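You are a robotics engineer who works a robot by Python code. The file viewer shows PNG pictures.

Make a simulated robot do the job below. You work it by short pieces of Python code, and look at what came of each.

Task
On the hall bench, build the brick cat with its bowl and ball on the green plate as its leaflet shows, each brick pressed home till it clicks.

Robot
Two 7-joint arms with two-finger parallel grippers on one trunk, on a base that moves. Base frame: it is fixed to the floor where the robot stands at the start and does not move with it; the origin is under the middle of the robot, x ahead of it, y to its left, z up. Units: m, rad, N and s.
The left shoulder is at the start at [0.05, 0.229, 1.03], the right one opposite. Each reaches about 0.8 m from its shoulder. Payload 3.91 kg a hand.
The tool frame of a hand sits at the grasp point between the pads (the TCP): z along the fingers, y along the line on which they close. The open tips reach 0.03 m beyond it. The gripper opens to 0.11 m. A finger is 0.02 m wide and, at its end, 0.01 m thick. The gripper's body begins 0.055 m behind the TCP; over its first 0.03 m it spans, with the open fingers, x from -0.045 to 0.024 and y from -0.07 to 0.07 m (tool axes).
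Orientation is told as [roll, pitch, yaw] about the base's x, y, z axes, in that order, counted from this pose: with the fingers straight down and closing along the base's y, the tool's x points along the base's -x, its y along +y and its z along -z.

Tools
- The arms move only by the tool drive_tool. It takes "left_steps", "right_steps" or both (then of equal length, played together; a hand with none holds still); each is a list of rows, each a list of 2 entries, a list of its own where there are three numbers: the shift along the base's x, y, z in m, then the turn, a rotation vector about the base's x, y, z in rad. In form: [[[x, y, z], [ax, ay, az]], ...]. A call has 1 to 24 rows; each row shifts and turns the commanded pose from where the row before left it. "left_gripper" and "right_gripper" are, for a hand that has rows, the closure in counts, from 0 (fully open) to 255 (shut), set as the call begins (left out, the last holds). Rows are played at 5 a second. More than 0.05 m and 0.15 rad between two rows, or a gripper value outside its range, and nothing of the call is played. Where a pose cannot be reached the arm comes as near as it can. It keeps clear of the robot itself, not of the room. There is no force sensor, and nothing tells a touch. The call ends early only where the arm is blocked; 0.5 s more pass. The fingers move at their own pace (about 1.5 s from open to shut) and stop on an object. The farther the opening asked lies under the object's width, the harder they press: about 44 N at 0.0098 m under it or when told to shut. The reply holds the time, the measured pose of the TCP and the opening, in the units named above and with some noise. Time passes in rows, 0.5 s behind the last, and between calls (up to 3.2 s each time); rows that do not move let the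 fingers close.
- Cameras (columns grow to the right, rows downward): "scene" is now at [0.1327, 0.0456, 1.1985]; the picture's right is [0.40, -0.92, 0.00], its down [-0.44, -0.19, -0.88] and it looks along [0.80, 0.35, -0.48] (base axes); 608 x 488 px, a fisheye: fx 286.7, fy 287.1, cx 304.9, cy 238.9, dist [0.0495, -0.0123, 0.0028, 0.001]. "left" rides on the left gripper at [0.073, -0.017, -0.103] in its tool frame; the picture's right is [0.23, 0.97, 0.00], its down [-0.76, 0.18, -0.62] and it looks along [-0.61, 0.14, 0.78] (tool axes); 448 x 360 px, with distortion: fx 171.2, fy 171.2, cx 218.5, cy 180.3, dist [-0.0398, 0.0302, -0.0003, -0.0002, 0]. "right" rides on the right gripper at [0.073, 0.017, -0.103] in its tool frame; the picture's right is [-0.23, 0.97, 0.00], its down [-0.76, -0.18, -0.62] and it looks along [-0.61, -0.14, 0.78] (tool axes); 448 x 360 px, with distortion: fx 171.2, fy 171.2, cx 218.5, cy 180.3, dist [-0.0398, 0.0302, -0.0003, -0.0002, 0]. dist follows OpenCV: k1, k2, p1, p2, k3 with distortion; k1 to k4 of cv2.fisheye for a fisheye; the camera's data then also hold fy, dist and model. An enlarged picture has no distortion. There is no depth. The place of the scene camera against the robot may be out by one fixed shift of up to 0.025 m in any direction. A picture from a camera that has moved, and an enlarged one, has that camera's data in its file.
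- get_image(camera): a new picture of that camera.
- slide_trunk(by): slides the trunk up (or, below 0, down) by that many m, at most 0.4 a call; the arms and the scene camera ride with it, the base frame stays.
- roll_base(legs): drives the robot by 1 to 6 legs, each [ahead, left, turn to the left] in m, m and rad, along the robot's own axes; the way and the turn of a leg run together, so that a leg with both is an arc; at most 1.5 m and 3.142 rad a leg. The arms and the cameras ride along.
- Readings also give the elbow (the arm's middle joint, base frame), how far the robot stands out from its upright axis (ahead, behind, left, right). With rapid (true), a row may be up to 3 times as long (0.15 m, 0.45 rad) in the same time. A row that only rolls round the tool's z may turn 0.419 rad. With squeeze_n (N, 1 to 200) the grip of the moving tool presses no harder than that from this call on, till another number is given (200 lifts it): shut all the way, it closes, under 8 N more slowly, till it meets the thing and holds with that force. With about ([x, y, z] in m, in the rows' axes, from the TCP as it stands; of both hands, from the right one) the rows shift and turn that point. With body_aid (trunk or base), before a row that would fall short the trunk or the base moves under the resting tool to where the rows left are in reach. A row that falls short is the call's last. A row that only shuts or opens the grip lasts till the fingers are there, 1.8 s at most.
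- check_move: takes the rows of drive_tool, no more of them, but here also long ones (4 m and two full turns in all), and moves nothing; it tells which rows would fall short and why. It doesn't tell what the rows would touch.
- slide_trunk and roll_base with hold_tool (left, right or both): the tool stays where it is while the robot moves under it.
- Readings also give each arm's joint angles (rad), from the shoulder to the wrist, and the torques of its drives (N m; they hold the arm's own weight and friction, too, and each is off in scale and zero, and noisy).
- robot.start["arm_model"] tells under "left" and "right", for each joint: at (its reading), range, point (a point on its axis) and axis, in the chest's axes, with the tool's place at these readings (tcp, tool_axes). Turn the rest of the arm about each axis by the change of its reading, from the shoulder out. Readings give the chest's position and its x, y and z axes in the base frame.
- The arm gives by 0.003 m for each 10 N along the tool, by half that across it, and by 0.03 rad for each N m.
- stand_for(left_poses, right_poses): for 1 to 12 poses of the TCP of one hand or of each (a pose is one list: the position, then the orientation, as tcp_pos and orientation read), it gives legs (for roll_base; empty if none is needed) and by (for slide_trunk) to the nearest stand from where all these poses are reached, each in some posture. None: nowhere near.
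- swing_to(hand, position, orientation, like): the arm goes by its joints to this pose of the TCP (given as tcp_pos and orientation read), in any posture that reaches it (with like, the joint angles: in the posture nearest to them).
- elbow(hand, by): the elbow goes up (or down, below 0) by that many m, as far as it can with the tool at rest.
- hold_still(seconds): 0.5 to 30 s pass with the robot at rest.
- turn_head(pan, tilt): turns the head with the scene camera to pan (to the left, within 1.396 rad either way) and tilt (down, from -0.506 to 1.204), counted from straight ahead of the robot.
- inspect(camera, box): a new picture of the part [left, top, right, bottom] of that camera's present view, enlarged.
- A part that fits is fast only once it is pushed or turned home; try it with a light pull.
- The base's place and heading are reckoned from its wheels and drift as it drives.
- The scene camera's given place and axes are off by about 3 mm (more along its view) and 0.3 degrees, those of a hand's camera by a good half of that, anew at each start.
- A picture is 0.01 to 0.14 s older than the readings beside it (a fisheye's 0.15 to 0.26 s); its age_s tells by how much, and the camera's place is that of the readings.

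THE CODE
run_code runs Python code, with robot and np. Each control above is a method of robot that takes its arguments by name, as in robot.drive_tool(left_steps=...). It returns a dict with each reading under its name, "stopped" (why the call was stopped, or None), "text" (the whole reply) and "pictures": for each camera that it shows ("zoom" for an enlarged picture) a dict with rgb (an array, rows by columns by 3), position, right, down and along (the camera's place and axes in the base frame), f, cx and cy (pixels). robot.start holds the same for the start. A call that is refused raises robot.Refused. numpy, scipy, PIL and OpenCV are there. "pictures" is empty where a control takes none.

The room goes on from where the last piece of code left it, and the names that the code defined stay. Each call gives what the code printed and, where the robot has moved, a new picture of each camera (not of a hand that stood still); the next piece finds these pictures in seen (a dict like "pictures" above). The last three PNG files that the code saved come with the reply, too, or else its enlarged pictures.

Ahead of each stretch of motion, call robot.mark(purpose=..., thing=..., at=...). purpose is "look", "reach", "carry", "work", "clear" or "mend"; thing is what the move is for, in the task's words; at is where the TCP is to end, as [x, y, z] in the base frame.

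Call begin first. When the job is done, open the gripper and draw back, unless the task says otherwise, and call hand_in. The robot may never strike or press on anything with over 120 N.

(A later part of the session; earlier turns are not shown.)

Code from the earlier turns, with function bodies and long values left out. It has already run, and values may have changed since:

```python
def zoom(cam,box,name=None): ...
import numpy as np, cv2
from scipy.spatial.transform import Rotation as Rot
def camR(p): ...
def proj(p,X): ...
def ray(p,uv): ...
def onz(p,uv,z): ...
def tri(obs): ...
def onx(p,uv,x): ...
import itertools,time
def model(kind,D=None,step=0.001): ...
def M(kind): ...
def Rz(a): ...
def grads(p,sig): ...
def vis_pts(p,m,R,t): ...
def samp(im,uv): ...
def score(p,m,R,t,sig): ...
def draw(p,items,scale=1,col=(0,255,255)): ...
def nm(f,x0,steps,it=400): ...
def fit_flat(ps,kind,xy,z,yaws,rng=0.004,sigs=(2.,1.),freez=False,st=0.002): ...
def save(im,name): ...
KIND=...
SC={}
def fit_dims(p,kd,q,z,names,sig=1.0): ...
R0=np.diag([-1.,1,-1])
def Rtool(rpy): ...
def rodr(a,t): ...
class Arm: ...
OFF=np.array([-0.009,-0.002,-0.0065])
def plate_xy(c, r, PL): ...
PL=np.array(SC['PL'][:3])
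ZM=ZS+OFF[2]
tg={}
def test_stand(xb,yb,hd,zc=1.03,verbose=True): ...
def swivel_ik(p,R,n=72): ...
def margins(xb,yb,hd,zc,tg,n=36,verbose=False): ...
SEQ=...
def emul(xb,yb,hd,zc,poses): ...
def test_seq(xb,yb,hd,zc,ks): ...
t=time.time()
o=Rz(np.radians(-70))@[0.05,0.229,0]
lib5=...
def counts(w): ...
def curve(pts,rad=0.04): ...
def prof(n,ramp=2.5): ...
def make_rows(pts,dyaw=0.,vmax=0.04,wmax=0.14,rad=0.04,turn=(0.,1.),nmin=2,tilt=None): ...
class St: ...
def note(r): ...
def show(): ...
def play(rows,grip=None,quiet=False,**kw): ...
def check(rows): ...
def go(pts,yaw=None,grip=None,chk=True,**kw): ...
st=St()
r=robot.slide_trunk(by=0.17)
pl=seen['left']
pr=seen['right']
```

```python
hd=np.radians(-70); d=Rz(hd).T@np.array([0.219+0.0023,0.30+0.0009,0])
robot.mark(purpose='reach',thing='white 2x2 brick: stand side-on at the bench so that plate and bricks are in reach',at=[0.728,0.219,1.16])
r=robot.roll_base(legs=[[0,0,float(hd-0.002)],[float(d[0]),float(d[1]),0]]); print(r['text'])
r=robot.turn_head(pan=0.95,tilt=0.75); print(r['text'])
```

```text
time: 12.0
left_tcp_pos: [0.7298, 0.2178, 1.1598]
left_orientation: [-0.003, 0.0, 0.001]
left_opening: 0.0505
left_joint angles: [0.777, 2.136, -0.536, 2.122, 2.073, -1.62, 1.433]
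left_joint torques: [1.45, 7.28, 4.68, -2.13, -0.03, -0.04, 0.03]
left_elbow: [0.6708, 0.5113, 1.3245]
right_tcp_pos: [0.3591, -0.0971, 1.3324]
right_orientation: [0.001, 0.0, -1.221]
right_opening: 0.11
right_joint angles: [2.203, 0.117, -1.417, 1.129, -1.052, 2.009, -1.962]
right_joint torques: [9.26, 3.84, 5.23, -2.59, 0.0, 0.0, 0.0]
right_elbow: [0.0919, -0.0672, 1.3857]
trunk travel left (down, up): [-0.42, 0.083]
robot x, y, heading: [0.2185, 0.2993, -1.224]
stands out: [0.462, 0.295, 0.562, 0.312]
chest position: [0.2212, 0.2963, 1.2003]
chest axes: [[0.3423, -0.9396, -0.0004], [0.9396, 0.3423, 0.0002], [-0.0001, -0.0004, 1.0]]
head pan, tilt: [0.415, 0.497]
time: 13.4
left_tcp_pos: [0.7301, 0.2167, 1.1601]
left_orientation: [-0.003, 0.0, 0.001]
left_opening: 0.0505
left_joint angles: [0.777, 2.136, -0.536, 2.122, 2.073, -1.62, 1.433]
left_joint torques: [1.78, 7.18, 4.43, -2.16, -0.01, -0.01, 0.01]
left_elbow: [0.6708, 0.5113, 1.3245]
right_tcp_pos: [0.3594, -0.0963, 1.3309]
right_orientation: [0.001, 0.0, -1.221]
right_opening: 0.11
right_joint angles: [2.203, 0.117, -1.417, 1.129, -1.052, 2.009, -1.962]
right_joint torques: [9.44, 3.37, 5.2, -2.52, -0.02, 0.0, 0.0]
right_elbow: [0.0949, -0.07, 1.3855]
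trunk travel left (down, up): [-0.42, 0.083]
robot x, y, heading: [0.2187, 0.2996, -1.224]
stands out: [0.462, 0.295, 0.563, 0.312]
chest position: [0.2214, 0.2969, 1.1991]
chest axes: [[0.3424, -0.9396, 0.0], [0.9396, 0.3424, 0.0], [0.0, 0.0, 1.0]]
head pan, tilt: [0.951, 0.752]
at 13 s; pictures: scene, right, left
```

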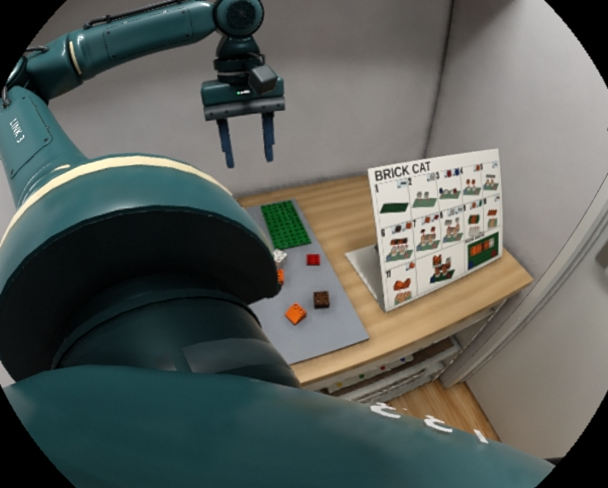

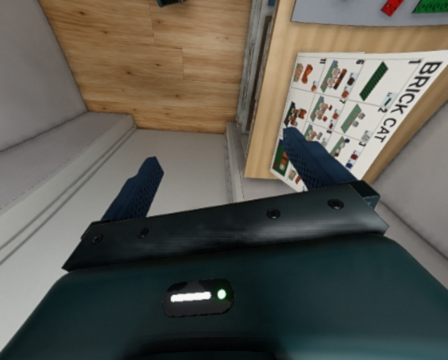

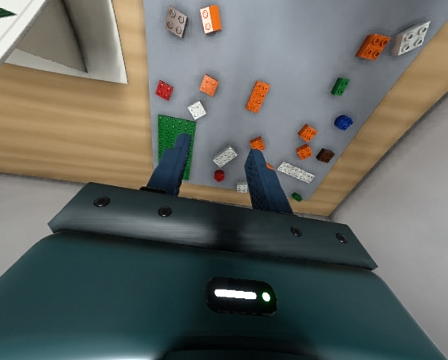

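```python
lib6=r'''
import os,glob
CT=np.array([0.073,-0.017,-0.103]); 
def tool_from_cam(p):
    Rt=camR(p).T@CRT   # tool axes in base
    return p['position']-Rt@CT,Rt
def zoom_at(cam,p,X,half):
    u=proj(p,X)[0]; W,H=(448,360) if cam!='scene' else (608,488); hv=half*H/W if cam!='scene' else half
    l=int(np.clip(u[0]-half,0,W-2*half)); t=int(np.clip(u[1]-hv,0,H-2*hv))
    return zoom(cam,[l,t,l+int(2*half),t+int(2*hv)])
def mosaic(tiles,n=6,name='a.png'):
    tiles=list(tiles)
    while len(tiles)%n: tiles.append(np.zeros_like(tiles[0]))
    save(np.vstack([np.hstack(tiles[i:i+n]) for i in range(0,len(tiles),n)]),name)
def crop(im,c,w,out=200):
    im=cv2.copyMakeBorder(im,w,w,w,w,cv2.BORDER_CONSTANT); c=np.array(c).astype(int)
    c=np.clip(c,0,[im.shape[1]-2*w-1,im.shape[0]-2*w-1])
    return cv2.resize(im[c[1]:c[1]+2*w,c[0]:c[0]+2*w],(out,out),interpolation=cv2.INTER_AREA if 2*w>out else cv2.INTER_CUBIC)
'''
open('lib6.py','w').write(lib6); exec(lib6)
p0=robot.start['pictures']['left']; Rt0=Rtool(robot.start['left_orientation'])
print(Rt0.T@(p0['position']-robot.start['left_tcp_pos']), camR(p0)@Rt0)
note(r); pl=seen['left']; Rt=Rtool(st.o); print(Rt.T@(pl['position']-st.p),camR(pl)@Rt)
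CRT=(camR(p0)@Rt0+camR(pl)@Rt)/2
st.cp=np.array([0.7299,0.2173,1.16]); st.cy=0.0
V1={};F1={};tiles=[]
for k in KIND:
    xy=SC[k][:2]+OFF[:2]; p=zoom_at('left',pl,[*xy,ZM+.01],38 if KIND[k]!='p28' else 45); V1[k]=p
    q,v=fit_flat(p,KIND[k],xy,ZM,[SC[k][2]],rng=0.012,st=0.002,sigs=(2.,1.)); F1[k]=q
    print(k,q[:2],((q[:2]-xy)*1000).round(1),round(np.degrees(q[2]-SC[k][2]),1),round(v,2))
    tiles.append(crop(draw(p,[(M(KIND[k]),Rz(q[2]),np.array([q[0],q[1],ZM]))]),proj(p,[q[0],q[1],ZM+.01])[0],100))
mosaic(tiles)
```

```text
[ 0.0733 -0.0162 -0.1027] [[ 0.2267  0.9739  0.0002]
 [-0.7624  0.1776 -0.6222]
 [-0.606   0.141   0.7829]]
[ 0.0723 -0.0159 -0.1031] [[ 0.2274  0.9738 -0.    ]
 [-0.7626  0.1781 -0.6219]
 [-0.6056  0.1413  0.7831]]
W1 [0.5743 0.5518] [-0.7  3.5] -0.9 1.01
O1 [0.5944 0.4962] [-1.3  2.2] 0.1 1.09
G1 [0.6652 0.482 ] [-0.1  1.7] -1.1 1.09
BL [0.7334 0.5428] [1.5 2. ] -0.8 0.94
B1 [0.83   0.5577] [3.4 1.9] -1.0 1.06
O2 [0.78   0.4694] [1.1 0.3] -0.3 1.1
O3 [0.8336 0.4915] [2.7 0.8] -0.4 1.05
P8 [0.9074 0.5104] [ 4.1 -0. ] -1.0 0.84
G2 [1.     0.5613] [6.7 0.9] -0.2 0.99
O4 [1.0067 0.4231] [ 10.1 -12.3] 1.9 0.18
S1 [0.9147 0.4061] [ 0.1 -6. ] -3.1 0.3
W2 [1.0001 0.3597] [ 3.2 -2.9] -0.7 1.0
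O5 [0.8436 0.3529] [ 0.5 -2.1] -0.7 0.78
RD [0.9707 0.2751] [ 1.3 -3.8] -0.7 0.94
W4 [0.8992 0.2752] [ 0.8 -3.4] -0.7 0.91
P4 [0.7301 0.3103] [-1.5 -1.6] -0.6 1.03
W3 [0.7884 0.1778] [-2.2 -3.4] -0.4 0.95
O6 [0.7301 0.1947] [-2.8 -3. ] -0.5 0.89
RP [0.7662 0.0957] [-3.5 -4.2] -0.5 1.03
S2 [0.6242 0.1776] [-4.5 -2.5] 0.2 1.02
B2 [0.6431 0.1158] [-4.9 -3.3] -0.2 0.86
at 13 s; pictures: a.png
```

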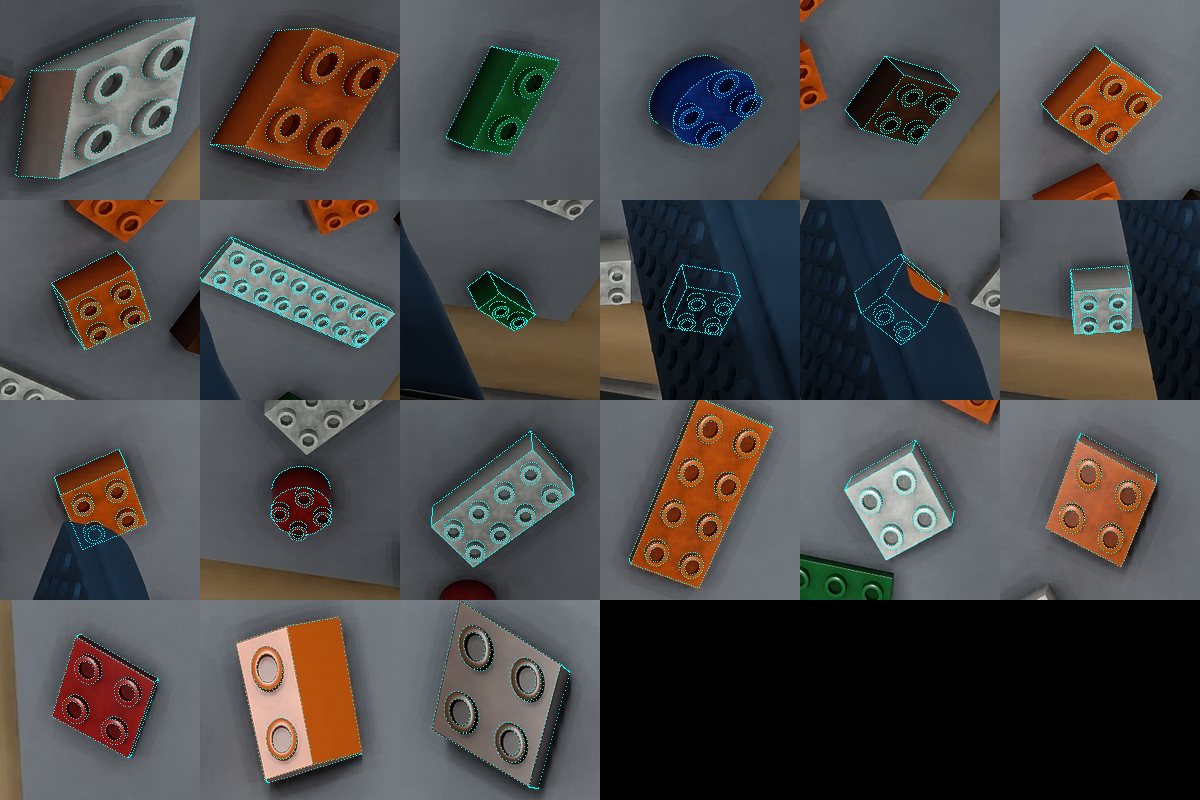

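```python
def fit_ray(p,kd,q,z,sig=1.0):
    """depth along the viewing ray + lateral, returns x,y,yaw,z"""
    m=M(kd); c=p['position']; X0=np.array([q[0],q[1],z]); d=(X0-c)/(X0[2]-c[2])
    f=lambda v: score(p,m,Rz(v[2]),X0+np.array([v[0],v[1],0])+d*v[3],sig)
    v,s=nm(f,[0,0,q[2],0],[.0003,.0003,.01,.003],800); v,s=nm(f,v,[.0002,.0002,.005,.001],800)
    X=X0+np.array([v[0],v[1],0])+d*v[3]; return np.array([X[0],X[1],v[2],X[2]]),s
for k in ('P8','P4','W4','O1','O2','W1','W3'):
    print(k,*fit_ray(V1[k],KIND[k],F1[k],ZM))
vp=zoom_at('left',pl,[PL[0]-.02,PL[1],ZM],55)
q,v=fit_flat(vp,'base',PL[:2]+[0,-.005],ZM,[PL[2]-.01],rng=0.004); print(q,v); q,v=fit_ray(vp,'base',q,ZM); print(q,v)
save(draw(vp,[(M('base'),Rz(q[2]),np.array([q[0],q[1],q[3]]))],2),'a.png')
good=[k for k in KIND if k not in('O4','S1')]
A=np.array([SC[k][:2] for k in good]);B=np.array([F1[k][:2] for k in good])
Mx,_=cv2.estimateAffinePartial2D(A*1000,B*1000,method=cv2.LMEDS); print(Mx,np.hypot(*Mx[0,:2]),np.degrees(np.arctan2(Mx[1,0],Mx[0,0])))
print((A*1000@Mx[:,:2].T+Mx[:,2]-B*1000).round(1).T)
```

```text
P8 [0.9031 0.5056 1.3687 0.8299] 0.9327634408602922
P4 [0.7295 0.3093 3.0505 0.8264] 1.0465256579326403
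W4 [0.8969 0.2745 2.5189 0.8268] 0.9307650269627283
O1 [0.5947 0.4948 0.0225 0.8246] 1.0990670965629716
O2 [0.7795 0.4681 1.2731 0.8246] 1.0997213516884736
W1 [0.5747 0.5504 0.6426 0.8241] 1.01016570184519
W3 [0.7879 0.1779 0.7057 0.8243] 0.956704882188438
[0.9199 0.1329 0.0262] 0.47920842143293085
[0.9172 0.1338 0.0246 0.8283] 0.5273567676665513
[[  1.0144   0.0112 -24.4531]
 [ -0.0112   1.0144   0.6172]] 1.014440628098418 -0.634056152196178
[[-0.2  0.1 -0.3 -0.2 -0.6  0.1 -0.5 -0.7 -1.4 -0.1  0.3  0.5 -0.   0.2  0.3  0.3  0.4  0.2  0.2]
 [ 0.5  0.8  0.3  0.1 -0.7  0.3 -0.6 -0.2 -1.4 -0.6  0.3 -0.5 -0.2  0.4 -0.3  0.1 -0.5  0.6  0.3]]
at 13 s; pictures: a.png
```

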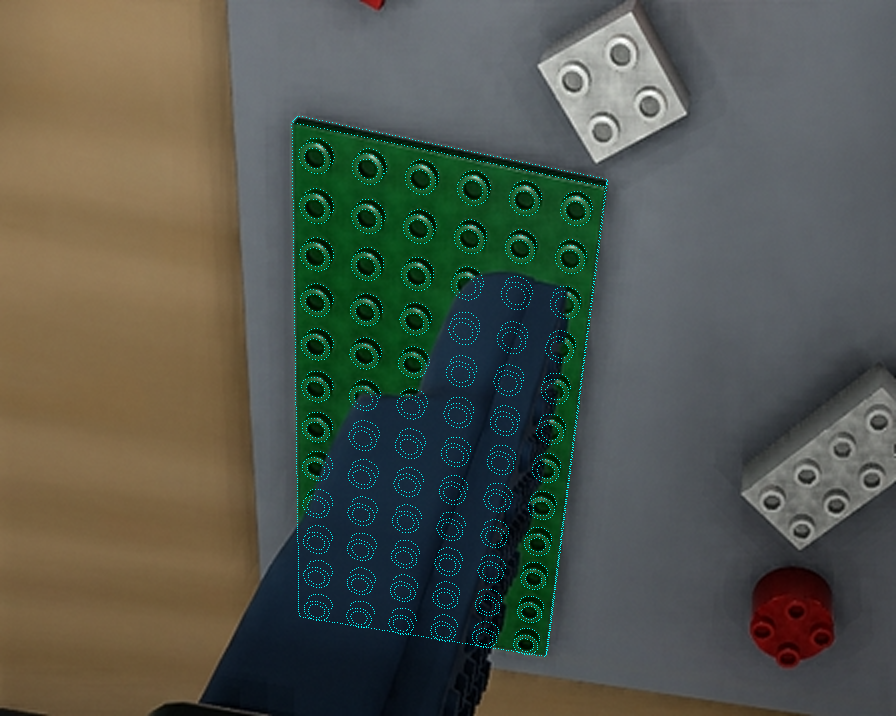

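```python
ZM=0.8285; sc=np.hypot(*Mx[0,:2]); dth=np.arctan2(Mx[1,0],Mx[0,0]); cxy=pl['position'][:2]
def s2w(q): return np.r_[cxy+((Mx[:,:2]@(q[:2]*1000)+Mx[:,2])/1000-cxy)/sc,q[2]+dth]
BR={k:s2w(SC[k]) for k in KIND}; PL=s2w(SC['PL']); print(PL,np.degrees(PL[2]))
SZ={'22':(.032,.032),'24':(.064,.032),'12':(.016,.032),'p22':(.032,.032),'p24':(.064,.032),'p28':(.128,.032),'base':(.192,.096),'round':(.032,.032),'slope':(.032,.032)}
def pick_yaw(k):
    per={'22':90,'round':90,'p22':90}.get(KIND[k],180); a=np.degrees(BR[k][2]); return np.radians((a-2+per/2)%per-per/2+2)
im=np.full((1000,1100,3),230,np.uint8)
def px(P): return np.round(np.c_[(0.62-P[:,1])*1900,(1.05-P[:,0])*1900]).astype(np.int32)
def rect(c,a,sx,sy,col,off=(0,0),fill=False):
    P=np.array([[1,1],[-1,1],[-1,-1],[1,-1]])*[sx/2,sy/2]+off; P=P@Rz(a)[:2,:2].T+c
    cv2.fillPoly(im,[px(P)],col) if fill else cv2.polylines(im,[px(P)],True,col,1)
rect(PL[:2],PL[2],.192,.096,(0,140,0),fill=True)
for k,q in BR.items(): rect(q[:2],q[2],*SZ[KIND[k]],(250,150,50),fill=True)
for k,q in BR.items():
    a=pick_yaw(k)
    for s in (1,-1): rect(q[:2],a,.02,.01,(0,0,200),off=(0,s*.028))
    cv2.putText(im,k,tuple(int(v) for v in px(q[None,:2])[0]+[-14,5]),0,.55,(0,0,0),1)
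    print(k,q[:2],round(np.degrees(a),1))
save(im,'a.png')
```

```text
[0.9163 0.1332 0.0231] 1.3241791291561458
W1 [0.5754 0.5472] 37.1
O1 [0.5954 0.4928] 0.6
G1 [0.6648 0.4782] -84.4
BL [0.7321 0.538 ] -18.5
B1 [0.8269 0.5519] -3.0
O2 [0.7783 0.4659] -17.4
O3 [0.8306 0.4868] 46.2
P8 [0.9032 0.5058] 78.6
G2 [0.9937 0.5548] -21.1
O4 [0.9956 0.4297] -1.4
S1 [0.9134 0.4074] -25.0
W2 [0.9951 0.3569] 18.4
O5 [0.8413 0.3511] 39.4
RD [0.9667 0.2735] -39.6
W4 [0.8958 0.274 ] -35.7
P4 [0.7293 0.3091] -5.3
W3 [0.7869 0.1778] 40.1
O6 [0.7294 0.1949] -12.4
RP [0.7651 0.0967] -16.2
S2 [0.6249 0.1786] -64.7
B2 [0.6435 0.1172] -12.9
at 13 s; pictures: a.png
```

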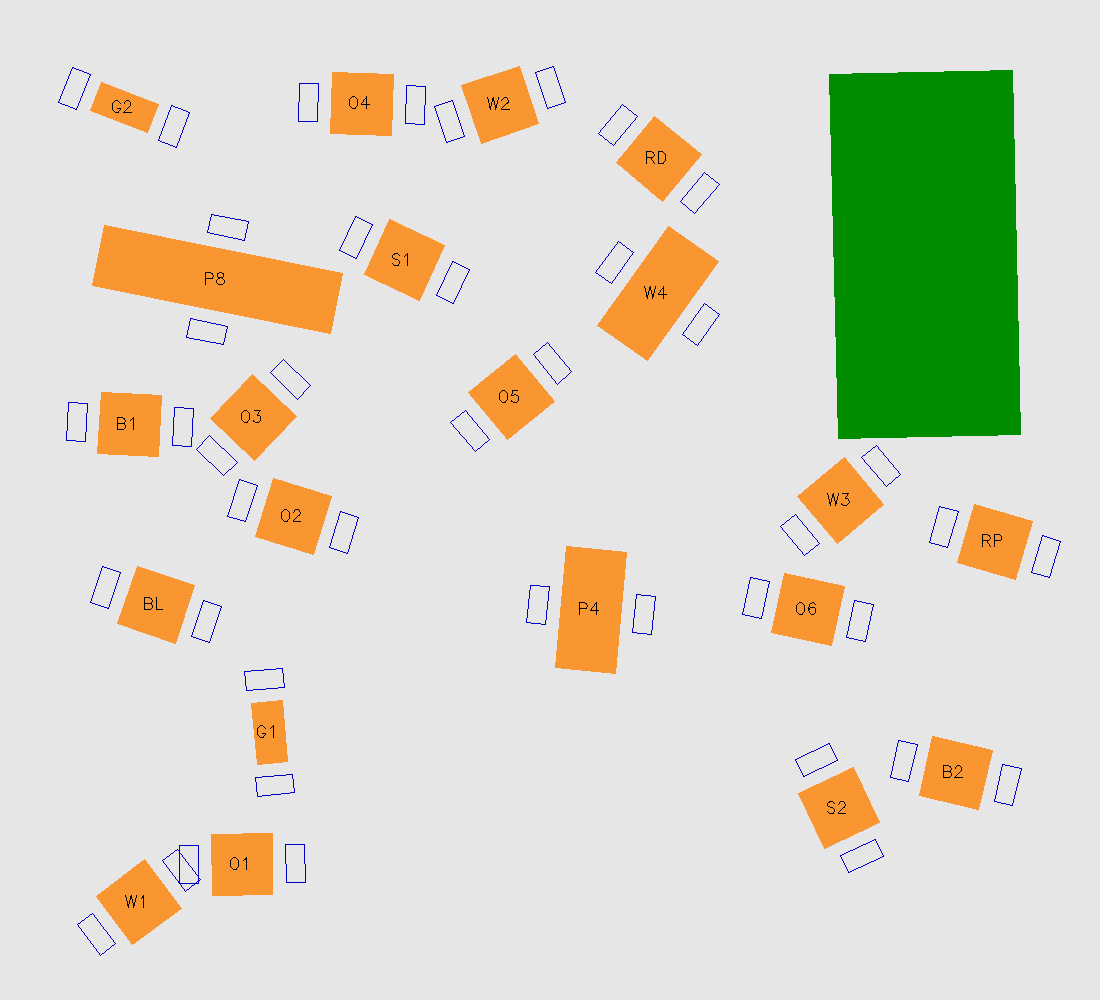

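```python
H=cv2.getPerspectiveTransform(np.float32([(67,196),(485,261),(463,428),(46,349)]),np.float32([(0,0),(12,0),(12,6),(0,6)]))
pts=np.float32([(95,227),(90,277),(160,237),(228,247),(263,254),(334,264),(404,277),(399,330),(81,329),(392,386)])
print(cv2.perspectiveTransform(pts[None],H)[0].round(1).tolist())
# panel 6: plate top corners and the front-bottom corners of the two white legs
H=cv2.getPerspectiveTransform(np.float32([(127,347),(413,432),(347,489),(59,403)]),np.float32([(0,0),(12,0),(12,6),(0,6)]))
print(cv2.perspectiveTransform(np.float32([[(139,388),(186,401),(235,416),(283,430)]]),H)[0].round(1).tolist())
TIP=0.03
k='W3'; a=pick_yaw(k); zg=ZM+0.007+TIP
robot.mark(purpose='reach',thing='white 2x2 brick (first leg)',at=[*map(float,BR[k][:2]),zg])
go([[*BR[k][:2],1.0],[*BR[k][:2],zg+0.045]],a,grip=counts(0.045),rad=0.08)
```

```text
[[1.0, 1.0], [1.0, 3.0], [3.0, 1.0], [5.0, 1.0], [6.0, 1.0], [8.0, 1.0], [9.899999618530273, 1.0], [10.0, 2.9000000953674316], [1.0, 5.0], [10.0, 5.0]]
[[1.899999976158142, 3.0], [3.799999952316284, 2.9000000953674316], [5.900000095367432, 2.9000000953674316], [7.900000095367432, 2.9000000953674316]]
t 15.5 cmd [0.7869 0.1778 0.9105] 40.12 | meas-cmd mm [-0.7  0.4 -1.6] rpy [-0.06  0.17 40.16] open 44.3 q [ 0.43  1.75 -0.91  1.93  1.57 -1.07  2.17] stop None
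at 16 s; pictures: scene, left
```

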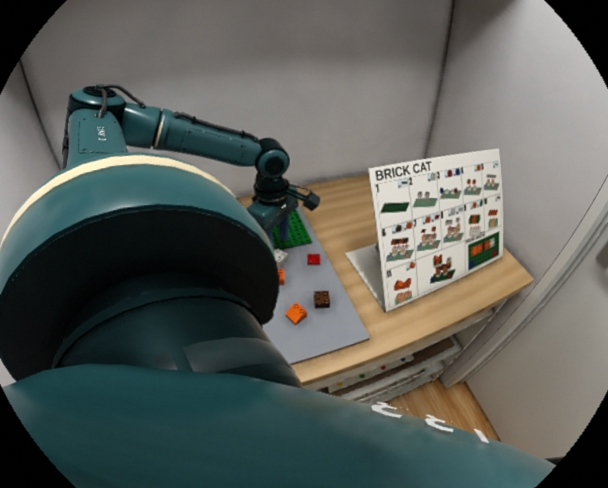

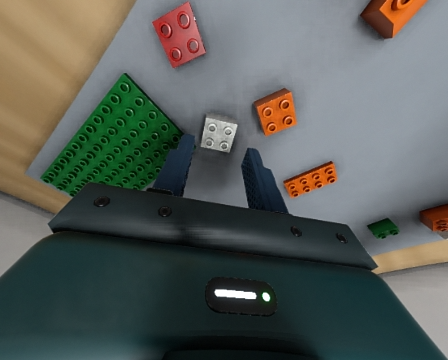

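```python
pl=seen['left']; tp,tR=tool_from_cam(pl); print('tcp from cam',tp,st.p,st.cp,np.degrees(Rot.from_matrix(tR@R0).as_euler('xyz')))
V2={};tiles=[]
for k in ('W3','O6','RP','P4'):
    p=zoom_at('left',pl,[*BR[k][:2],ZM+.01],42); V2[k]=p
    q,v=fit_flat(p,KIND[k],BR[k][:2],ZM,[BR[k][2]],rng=0.004,st=0.001,sigs=(3.,1.5)); q2,v2=fit_ray(p,KIND[k],q,ZM,1.5)
    print(k,q,((q[:2]-BR[k][:2])*1000).round(1),round(np.degrees(q[2]-BR[k][2]),1),round(v,2),q2,round(v2,2))
vp=zoom('left',[20,65,200,209]); V2['PL']=vp
q,v=fit_flat(vp,'base',PL[:2],ZM,[PL[2]],rng=0.003,st=.001); print(q,v); q2,v=fit_ray(vp,'base',q,ZM); print(q2,v)
save(draw(vp,[(M('base'),Rz(q2[2]),np.array([q2[0],q2[1],q2[3]]))],2),'a.png')
vf=zoom('left',[150,100,300,220]); im=cv2.resize(vf['rgb'],None,fx=2.5,fy=2.5,interpolation=cv2.INTER_CUBIC)
im=(255*(im/255.)**0.6).astype(np.uint8)
w=st.open/2
for s in (1,-1):
    for a,b in (([.01,s*w,.03],[.01,s*w,-.04]),([-.01,s*w,.03],[-.01,s*w,-.04]),([.01,s*w,.03],[-.01,s*w,.03]),([.01,s*w,.03],[.01,s*(w+.01),.03]),([.01,s*(w+.01),.03],[.01,s*(w+.01),0])):
        uv=(proj(vf,np.array([a,b])@tR.T+tp)+.5)*2.5-.5; cv2.line(im,tuple(uv[0].astype(int)),tuple(uv[1].astype(int)),(255,255,0),1)
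save(im,'b.png')
```

```text
tcp from cam [0.7869 0.1804 0.9091] [0.7862 0.1782 0.9089] [0.7869 0.1778 0.9105] [ 0.0723  0.1644 40.3047]
W3 [0.7856 0.1785 0.7065] [-1.3  0.7] 0.4 1.06 [0.7864 0.1797 0.7057 0.8253] 1.09
O6 [0.7283 0.1955 1.3572] [-1.1  0.6] 0.1 1.08 [0.7281 0.1964 1.358  0.8262] 1.13
RP [0.7639 0.0978 1.2992] [-1.2  1.2] 0.7 1.03 [0.7642 0.0975 1.2909 0.8258] 1.12
P4 [0.7281 0.3093 3.0485] [-1.2  0.1] -0.1 1.1 [0.728  0.31   3.0491 0.8278] 1.1
[0.9156 0.1347 0.0258] 0.6513040472669718
[0.9167 0.1347 0.0253 0.8271] 0.7102846957155896
at 16 s; pictures: a.png, b.png
```

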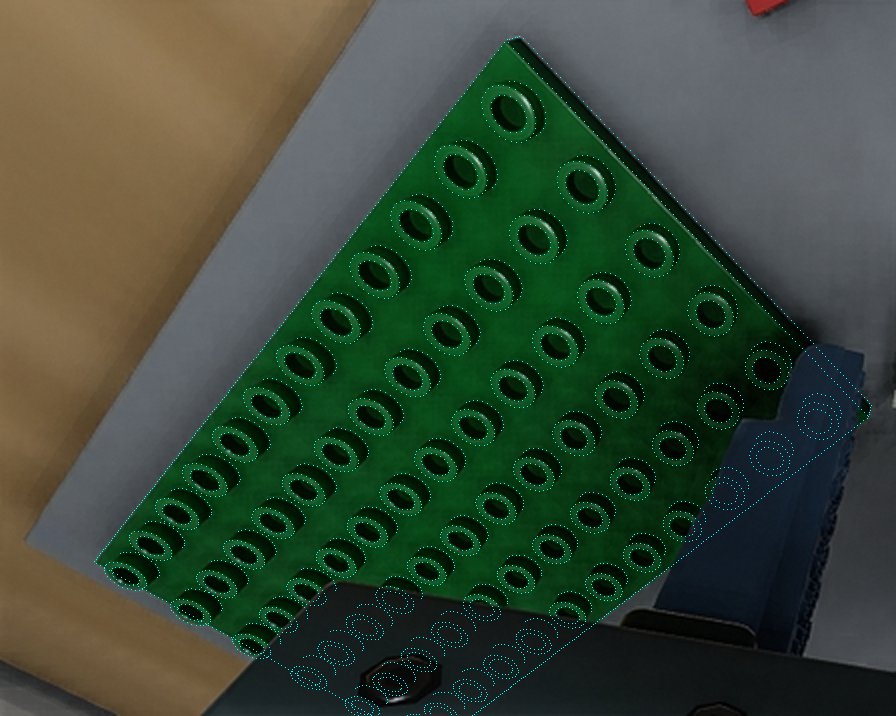

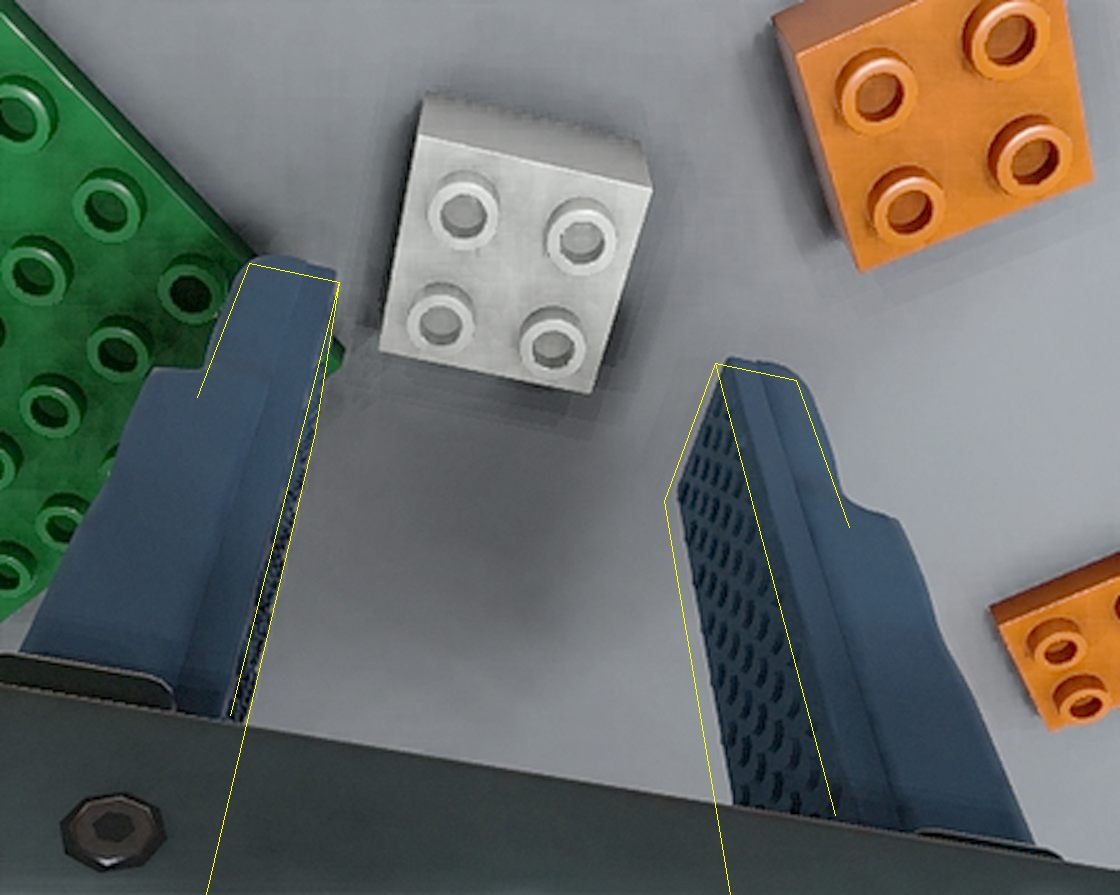

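```python
ZM=0.827; PL=np.array([0.9167,0.1347,0.0253])
for k in ('W3','O6','RP','P4'):
    BR[k]=fit_flat(V2[k],KIND[k],BR[k][:2],ZM,[BR[k][2]],rng=0.002,st=0.001,sigs=(2.,1.5))[0]
def cam_tcp():
    p=robot.get_image(camera='left')['pictures']['left']; tp,tR=tool_from_cam(p); return p,tp,tR,Rot.from_matrix(tR@R0).as_euler('xyz')
k='W3'; tgt=np.array([*BR[k][:2],ZM+0.007+TIP]); d=tgt-tp; print(d, np.degrees(pick_yaw(k)))
go([st.cp+[d[0],d[1],-0.012],st.cp+d],st.cy+pick_yaw(k)-np.radians(40.3),vmax=0.02,turn=(0,.5))
p1,tp1,tR1,e1=cam_tcp(); print(tp1,st.cp,np.degrees(e1)); b4=zoom('left',[150,110,300,230],'a.png')
play([[[0,0,0],[0,0,0]]],grip=255)
p2,tp2,tR2,e2=cam_tcp(); print(tp2,np.degrees(e2)); af=zoom('left',[150,110,300,230],'b.png')
```

```text
[-0.0009 -0.0013 -0.0451] 40.47225069642985
t 16.8 cmd [0.786  0.1765 0.8654] 40.29 | meas-cmd mm [0.6 1.2 1.5] rpy [ 0.11  0.23 40.05] open 44.3 q [ 0.38  1.66 -0.94  1.88  1.48 -1.01  2.19] stop None
[0.7856 0.178  0.8663] [0.786  0.1765 0.8654] [ 0.0341  0.0772 40.1419]
t 17.5 cmd [0.786  0.1765 0.8654] 40.29 | meas-cmd mm [0.7 1.2 1.4] rpy [ 0.11  0.11 40.05] open 30.3 q [ 0.38  1.66 -0.94  1.88  1.48 -1.01  2.2 ] stop None
[0.7856 0.1779 0.8662] [ 0.0204  0.0597 40.1614]
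at 18 s; pictures: scene, left, a.png, b.png
```

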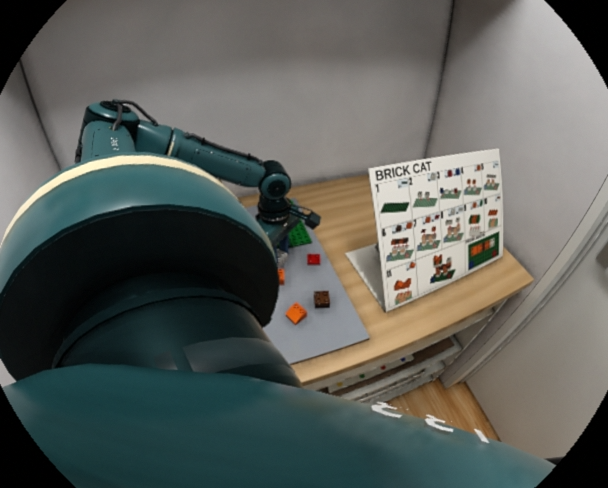

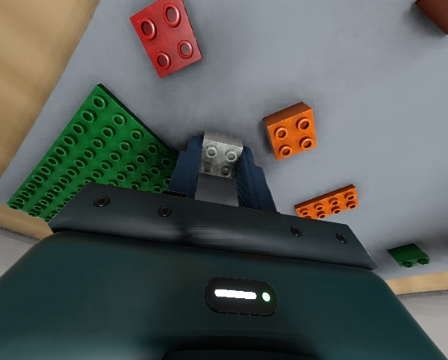

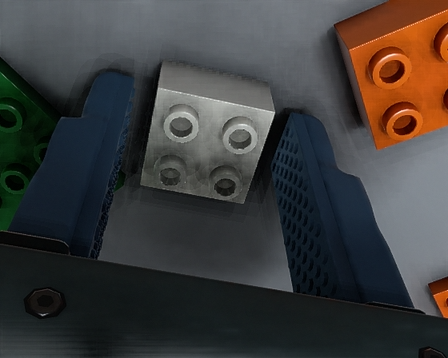

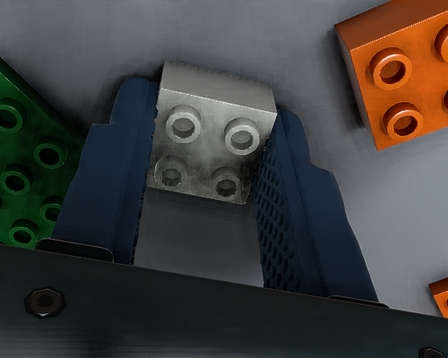

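```python
lib7=r'''
HT={'22':.0192,'24':.0192,'12':.0192,'round':.0192,'slope':.0192,'p22':.0064,'p24':.0064,'p28':.0064,'base':.0064}
def seg_box(X,c,R,t,lo,hi):
    """True where the segment from X to camera c passes through the box"""
    a=(X-t)@R; b=(c-t)@R; d=b-a; d=np.where(np.abs(d)<1e-12,1e-12,d)
    t1=(np.array(lo)-a)/d; t2=(np.array(hi)-a)/d
    tn=np.minimum(t1,t2).max(1); tf=np.maximum(t1,t2).min(1)
    return (tf>np.maximum(tn,1e-4))&(tn<1)
def hand_boxes(tp,tR,w,mg=0.0008):
    B=[(tR,tp,(-0.06,-0.085,-0.10),(0.0255,0.085,-0.054))]
    for s in (1,-1):
        y=sorted([s*(w/2-mg),s*(w/2+0.011+mg)]); B.append((tR,tp,(-0.011-mg,y[0],-0.06),(0.011+mg,y[1],0.0305+mg)))
        y=sorted([s*(w/2-mg),s*(w/2+0.018+mg)]); B.append((tR,tp,(-0.011-mg,y[0],-0.06),(0.011+mg,y[1],0.007)))
    return B
def part_boxes(kd,R,t,mg=0.,studs=True):
    sx,sy=SZ[kd]; h=HT[kd]; e=0.0003-mg
    if kd=='round': B=[(R@Rz(a),t,(-.0146+e,-.006,e),(.0146-e,.006,h-e)) for a in (0,np.pi/4,np.pi/2,3*np.pi/4)]
    elif kd=='slope': B=[(R,t,(-sx/2+e,-sy/2+e,e),(x-e,sy/2-e,h-x*.8-e)) for x in (0,.004,.008,.012,.0158)]
    else: B=[(R,t,(-sx/2+e,-sy/2+e,e),(sx/2-e,sy/2-e,h-e))]
    if studs and kd!='base':
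        nx,ny=round(sx/.016),round(sy/.016)
        for i in range(nx):
            for j in range(ny):
                x=(i-(nx-1)/2)*.016;y=(j-(ny-1)/2)*.016
                if kd=='slope' and x>0: continue
                B.append((R,t,(x-.0033-mg,y-.0033-mg,h-.001),(x+.0033+mg,y+.0033+mg,h+.0042+mg)))
    return B
def visible(p,m,R,t,boxes,pad=3):
    P,T,N1,N2,W=m; X=P@R.T+t; v=(p['position']-X)@R
    ok=((N1*v).sum(1)>0)|((N2*v).sum(1)>0)
    uv=proj(p,X); H_,W_=p['rgb'].shape[:2]
    ok&=(uv[:,0]>pad)&(uv[:,0]<W_-pad)&(uv[:,1]>pad)&(uv[:,1]<H_-pad)&((X-p['position'])@p['along']>0.01)
    i=np.where(ok)[0]
    for b in boxes:
        if len(i): i=i[~seg_box(X[i],p['position'],*b)]
    return P[i],T[i],W[i]
def sc2(p,vm,R,t,sig):
    P,T,W=vm
    if len(P)==0: return 0.
    X=P@R.T+t; uv=proj(p,X); d=proj(p,X+T@R.T*1e-4)-uv; d/=(np.linalg.norm(d,axis=1)+1e-12)[:,None]
    gx,gy=grads(p,sig); a=samp(gx,uv); b=samp(gy,uv)
    gn=np.linalg.norm(-a*d[:,1:2]+b*d[:,0:1],axis=1); gt=np.linalg.norm(a*d[:,0:1]+b*d[:,1:2],axis=1)
    return (W*(np.tanh(gn/0.8)-0.5*np.tanh(gt/0.8))).sum()
def fit6(ps,m,R,t,boxes,free,sigs=(2.5,1.3),grid=None,piv=None,G=None):
    """free: subset of x y z r p w (shift and turn in axes G (default base) about piv)"""
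    G=np.eye(3) if G is None else G; piv=t if piv is None else piv
    vms=[visible(p,m,R,t,boxes) for p in ps]; n=sum(v[2].sum() for v in vms)+1e-9
    idx=['xyzrpw'.index(c) for c in free]; stp=np.array([.0004,.0004,.0006,.01,.01,.01])[idx]
    def pose(v):
        u=np.zeros(6);u[idx]=v; dR=Rot.from_rotvec(G@u[3:]).as_matrix(); return dR@R,dR@(t-piv)+piv+G@u[:3]
    f=lambda v,s: sum(sc2(p,vm,*pose(v),s) for p,vm in zip(ps,vms))/n
    starts=[np.zeros(len(idx))]
    if grid:
        import itertools
        c=[]
        for g in itertools.product(*[grid.get(ch,[0.]) for ch in free]): c.append((f(np.array(g),sigs[0]),g))
        c.sort(reverse=True); starts=[np.array(g) for _,g in c[:3]]
    best=None
    for v in starts:
        for s in sigs: v,val=nm(lambda u:f(u,s),v,stp,600)
        if best is None or val>best[1]: best=(v,val)
    v,val=best; vms=[visible(p,m,*pose(v),boxes) for p in ps]; n=sum(vv[2].sum() for vv in vms)+1e-9
    v,val=nm(lambda u:f(u,sigs[-1]),v,stp*.6,600)
    return (*pose(v),val,v)
def overlay(p,items,scale=2,gamma=0.7):
    im=cv2.resize(p['rgb'],None,fx=scale,fy=scale,interpolation=cv2.INTER_CUBIC); im=(255*(im/255.)**gamma).astype(np.uint8)
    for m,R,t,boxes,col in items:
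        P,_,_=visible(p,m,R,t,boxes)
        if len(P)==0: continue
        uv=np.round((proj(p,P@R.T+t)+.5)*scale-.5).astype(int)
        for u,v in uv: im[v:v+2,u:u+2]=col
    return im
def eul(R): return np.degrees(Rot.from_matrix(R).as_euler('xyz'))
'''
open('lib7.py','w').write(lib7); exec(lib7)
gr=np.arange(-3,3.1,1)*1e-3
for nm_,p,tp_,tR_,w in (('before',b4,tp1,tR1,.044),('after',af,tp2,tR2,.0315)):
    HB=hand_boxes(tp_,tR_,w)
    for free in ('xyw','xyzw'):
        R,t,val,v=fit6([p],M('22'),Rz(BR['W3'][2]),np.array([*BR['W3'][:2],ZM]),HB,free,grid=dict(x=gr,y=gr))
        print(nm_,free,t,eul(R),round(val,3),'in hand',((t-tp_)@tR_*1000).round(2),eul((tR_@R0).T@R))
save(overlay(af,[(M('22'),R,t,HB,(0,255,255))]),'a.png')
for k in ('O6','RP'):
    p=zoom_at('left',p2,[*BR[k][:2],ZM+.01],48)
    for free in ('xyw','xyzw'):
        R,t,val,v=fit6([p],M(KIND[k]),Rz(BR[k][2]),np.array([*BR[k][:2],ZM]),[],free,grid=dict(x=gr,y=gr)); print(k,(v*1000).round(2),val)
vp=zoom('left',[5,75,185,219])
R,t,val,v=fit6([vp],M('base'),Rz(PL[2]),np.array([*PL[:2],ZM]),HB,'xyzw',grid=dict(x=gr,y=gr)); print('PL',(v*1000).round(2),val)
```

```text
before xyw [0.7862 0.1787 0.827 ] [ 0.      0.     40.2256] 0.735 in hand [-1.    0.1  39.31] [-0.0343 -0.0771  0.0837]
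before xyzw [0.7861 0.1785 0.8274] [ 0.      0.     40.2349] 0.736 in hand [-0.79  0.05 38.92] [-0.0343 -0.0771  0.093 ]
after xyw [0.7861 0.179  0.827 ] [ 0.      0.     39.4796] 0.679 in hand [-1.1   0.54 39.22] [-0.0197 -0.0599 -0.6817]
after xyzw [0.786  0.1789 0.8272] [ 0.      0.     39.4743] 0.68 in hand [-0.97  0.52 38.99] [-0.0197 -0.0599 -0.6871]
O6 [-0.3  -0.08  0.47] 0.8271702409836473
O6 [-0.23 -0.44  0.6  -0.09] 0.8323809738869543
RP [-0.03 -0.86 -5.3 ] 0.8069523444242136
RP [-0.01 -0.89 -0.16 -5.32] 0.807417670255093
PL [-0.34 -0.87  1.4  -0.93] 0.8118038127059305
at 18 s; pictures: a.png
```

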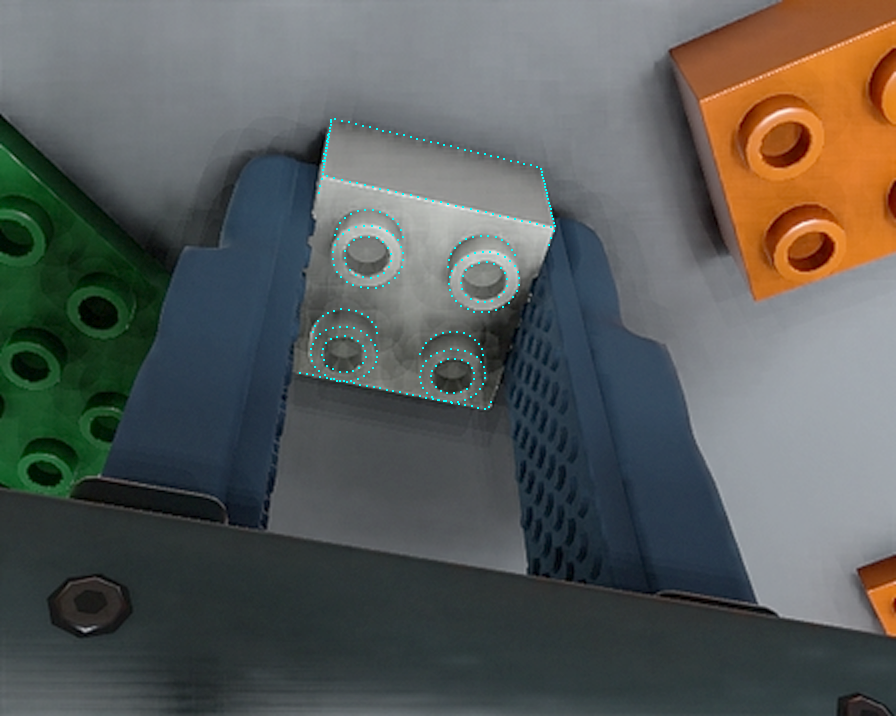

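```python
lib8=r'''
BUILT=[]  # (name, kind, col, row, height over mat, yaw in plate)
st.PR=Rz(PL[2]); st.Pt=np.array([PL[0],PL[1],ZM])
def slot(c,r,h): return np.array([(c-5.5)*.016,(2.5-r)*.016,h])
def struct_model(near=None,rad=0.075):
    parts=[('base',np.eye(3),np.zeros(3))]+[(kd,Rz(a),slot(c,r,h)) for _,kd,c,r,h,a in BUILT]
    out=[[],[],[],[],[]]
    for kd,R,t in parts:
        P,T,N1,N2,W=M(kd); X=P@R.T+t; ok=np.ones(len(X),bool)
        if near is not None: ok=np.linalg.norm(X-near,axis=1)<rad
        for o,v in zip(out,(X,T@R.T,N1@R.T,N2@R.T,W)): o.append(v[ok])
    return [np.concatenate(o) for o in out]
def struct_boxes(PR,Pt):
    B=part_boxes('base',PR,Pt)
    for _,kd,c,r,h,a in BUILT: B+=part_boxes(kd,PR@Rz(a),Pt+PR@slot(c,r,h))
    return B
def held_pose(tp,tR): return tR@st.hR,tp+tR@st.ht
gr=np.arange(-3,3.1,1)*1e-3
def measure(kd,c,r,h,a=0.,free_h='xyzrw',free_s='xyzw',name='a.png',box=None,rad=0.075,fit_held=True,g=gr,verbose=True):
    p,tp,tR,e=cam_tcp(); st.tp,st.tR=tp,tR
    if box is None: box=[135,90,305,226]
    z=zoom('left',box); zc=zoom('left',[175,118,270,194]) if kd not in('p28','24','p24') else z; st.z=z
    HB=hand_boxes(tp,tR,0.0315); R,t=held_pose(tp,tR)
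    if fit_held:
        G=tR@R0
        fh=free_h.replace('r','p')
        R,t,vh,v=fit6([zc],M(kd),R,t,HB+part_boxes(kd,R,t),fh,G=G,piv=t+R@[0,0,HT[kd]*.7],grid=dict(x=g[1:-1]*.7,z=g[1:-1]*.7))
        st.hR=tR.T@R; st.ht=tR.T@(t-tp)
    else: vh=0
    sl=slot(c,r,h); m=struct_model(sl,rad); OB=HB+part_boxes(kd,R,t,mg=0.001)
    PR,Pt,vs,v=fit6([z],m,st.PR,st.Pt,OB+struct_boxes(st.PR,st.Pt),free_s,piv=st.Pt+st.PR@sl,grid=dict(x=g,y=g))
    st.mPR,st.mPt=PR,Pt; T=Pt+PR@sl; err=PR.T@(t-T); ea=eul((PR@Rz(a)).T@R)
    if verbose:
        print('tcp',tp,'-cmd',((tp-st.cp)*1e3).round(2),'rpy',np.degrees(e).round(2))
        print(' held mm',(st.ht*1e3).round(2),'rot',eul(R0@st.hR).round(2),'s %.2f'%vh,'| struct shift',(v[:3]*1e3).round(2),np.degrees(v[3:]).round(2),'s %.2f'%vs)
        print(' ERR (plate axes) mm',(err*1e3).round(2),'deg',ea.round(2))
    if name: save(overlay(z,[(M(kd),R,t,HB+part_boxes(kd,R,t),(0,255,255)),(m,PR,Pt,OB+struct_boxes(PR,Pt),(255,255,0))]),name)
    st.err=t-T; st.ea=np.radians(ea)
    return err,ea
def tcp_for(c,r,h,a=0.,up=0.):
    """TCP position and yaw that put the held part on its slot"""
    yaw=eul(st.PR)[2]*np.pi/180+a-eul(R0@st.hR)[2]*np.pi/180; yaw=(yaw+np.pi)%(2*np.pi)-np.pi
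    return st.Pt+st.PR@slot(c,r,h+up)-Rtool([0,0,yaw])@st.ht,yaw
'''
open('lib8.py','w').write(lib8); exec(lib8)
st.ht=np.array([-1.0,0.52,39.1])*1e-3; st.hR=R0@Rz(np.radians(-0.68))
st.PR=Rz(0.0248); st.Pt=np.array([0.9165,0.134,0.8277])
off=tp2-st.cp
T,yaw=tcp_for(2.5,1.5,.0064,up=0.011); print(T,np.degrees(yaw))
robot.mark(purpose='carry',thing='white 2x2 brick to the plate (first leg)',at=[float(x) for x in T-[0,0,.011]])
C=T-off
go([st.cp+[0,0,.04],[C[0],C[1],st.cp[2]+.045],C],yaw,rad=0.03,turn=(.15,.85),vmax=0.035)
measure('22',2.5,1.5,.0064)
```

```text
[0.8671 0.1482 0.8842] 2.1009353319244464
t 19.8 cmd [0.8675 0.1468 0.8834] 2.10 | meas-cmd mm [-0.2  1.4 -1.5] rpy [-0.4  -0.11  2.23] open 30.3 q [ 0.46  1.51 -0.8   1.53  1.52 -1.22  1.27] stop None
tcp [0.8663 0.1468 0.8829] -cmd [-1.2   0.03 -0.42] rpy [-0.34 -0.35  2.23]
 held mm [-1.58  0.55 39.05] rot [ 0.02 -1.55 -0.48] s 0.76 | struct shift [-0.34 -0.94  0.77] [-0.08] s 0.73
 ERR (plate axes) mm [ 0.33 -0.65  9.03] deg [-0.32 -1.9   0.42]
at 20 s; pictures: scene, left, a.png
```

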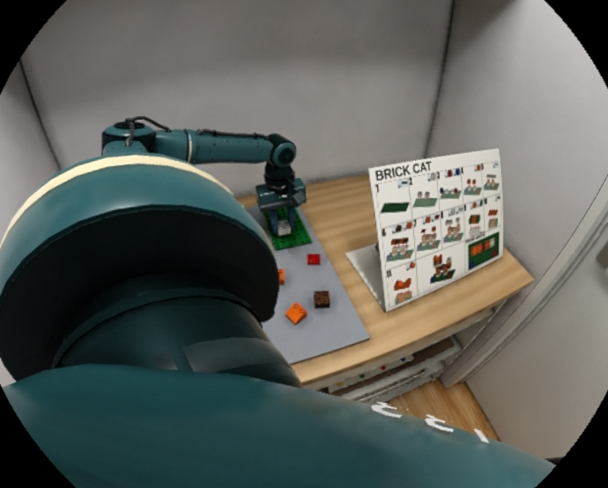

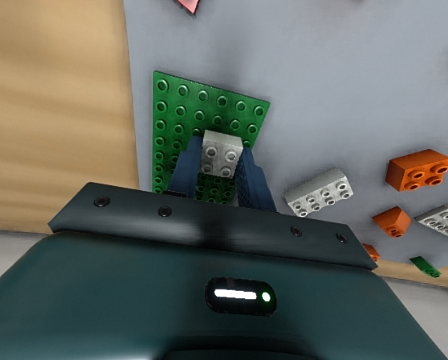

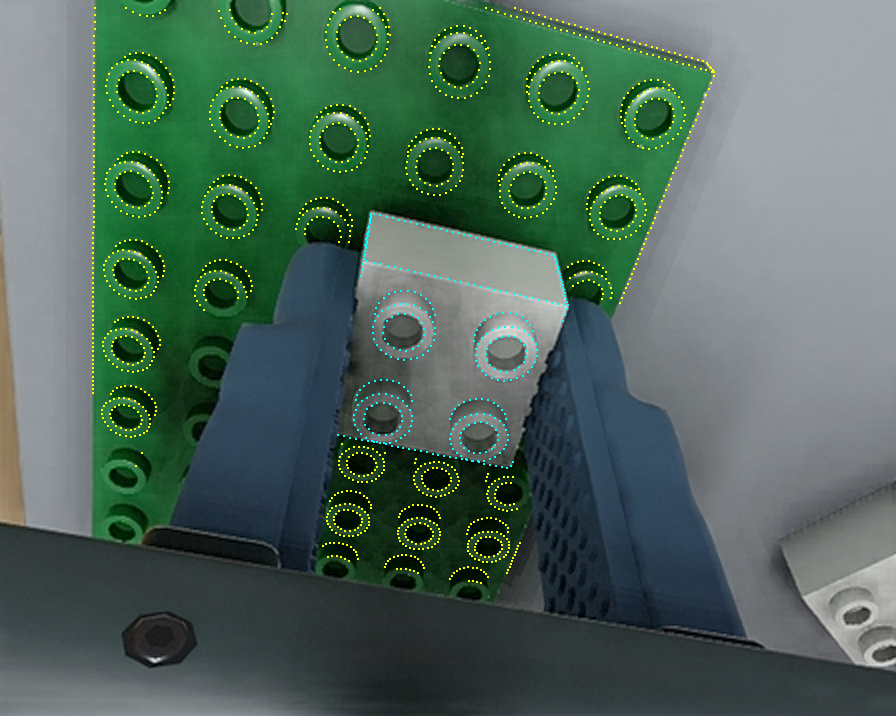

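```python
for nm_,p,tp_,tR_,w in (('before',b4,tp1,tR1,.044),('after',af,tp2,tR2,.0315)):
    HB=hand_boxes(tp_,tR_,w); R=Rz(np.radians(40)); t=np.array([.7861,.1787,.8272])
    R,t,val,v=fit6([p],M('22'),R,t,HB+part_boxes('22',R,t),'xyzpw',G=tR_@R0,piv=t+[0,0,.013])
    print(nm_,t,eul((tR_@R0).T@R),round(val,3),'in hand',((t-tp_)@tR_*1000).round(2))
ps=robot.get_image(camera='scene')['pictures']['scene']
zs=zoom_at('scene',ps,st.tp-[0,0,.03],40)
save(cv2.resize(zs['rgb'][130:480,130:480],None,fx=2.5,fy=2.5,interpolation=cv2.INTER_CUBIC),'b.png')
R,t=held_pose(st.tp,st.tR); HB=hand_boxes(st.tp,st.tR,.0315)
g2=np.arange(-14,14.1,1)*1e-3
PRs,Pts,val,v=fit6([zs],struct_model(),st.mPR,st.mPt+[0.009,0.002,0],[],'xyzw',sigs=(2,1),grid=dict(x=g2[::2]*.5,y=g2*.5)); print('plate in scene',v*1000,val,Pts-st.mPt)
Rs,ts,val,v=fit6([zs],M('22'),R,t+Pts-st.mPt,[],'xy',sigs=(2,1),grid=dict(x=gr,y=gr)); print('brick in scene, rel',v*1000,val)
save(overlay(zs,[(struct_model(),PRs,Pts,[],(255,255,0)),(M('22'),Rs,ts,[],(0,255,255))],2)[250:950,250:950],'a.png')
```

```text
before [0.787  0.1793 0.8269] [-0.0344 -2.6183  0.157 ] 0.782 in hand [-1.98  0.09 39.44]
after [0.787  0.1799 0.8264] [-0.0056 -2.658  -0.4905] 0.714 in hand [-2.3   0.61 39.85]
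plate in scene [ 3.8882 -1.0525 -0.0625  9.9941] 0.47688188110101437 [ 0.0129  0.0009 -0.0001]
brick in scene, rel [ 5.4974 -1.9106] 0.6190803551446399
at 20 s; pictures: b.png, a.png
```

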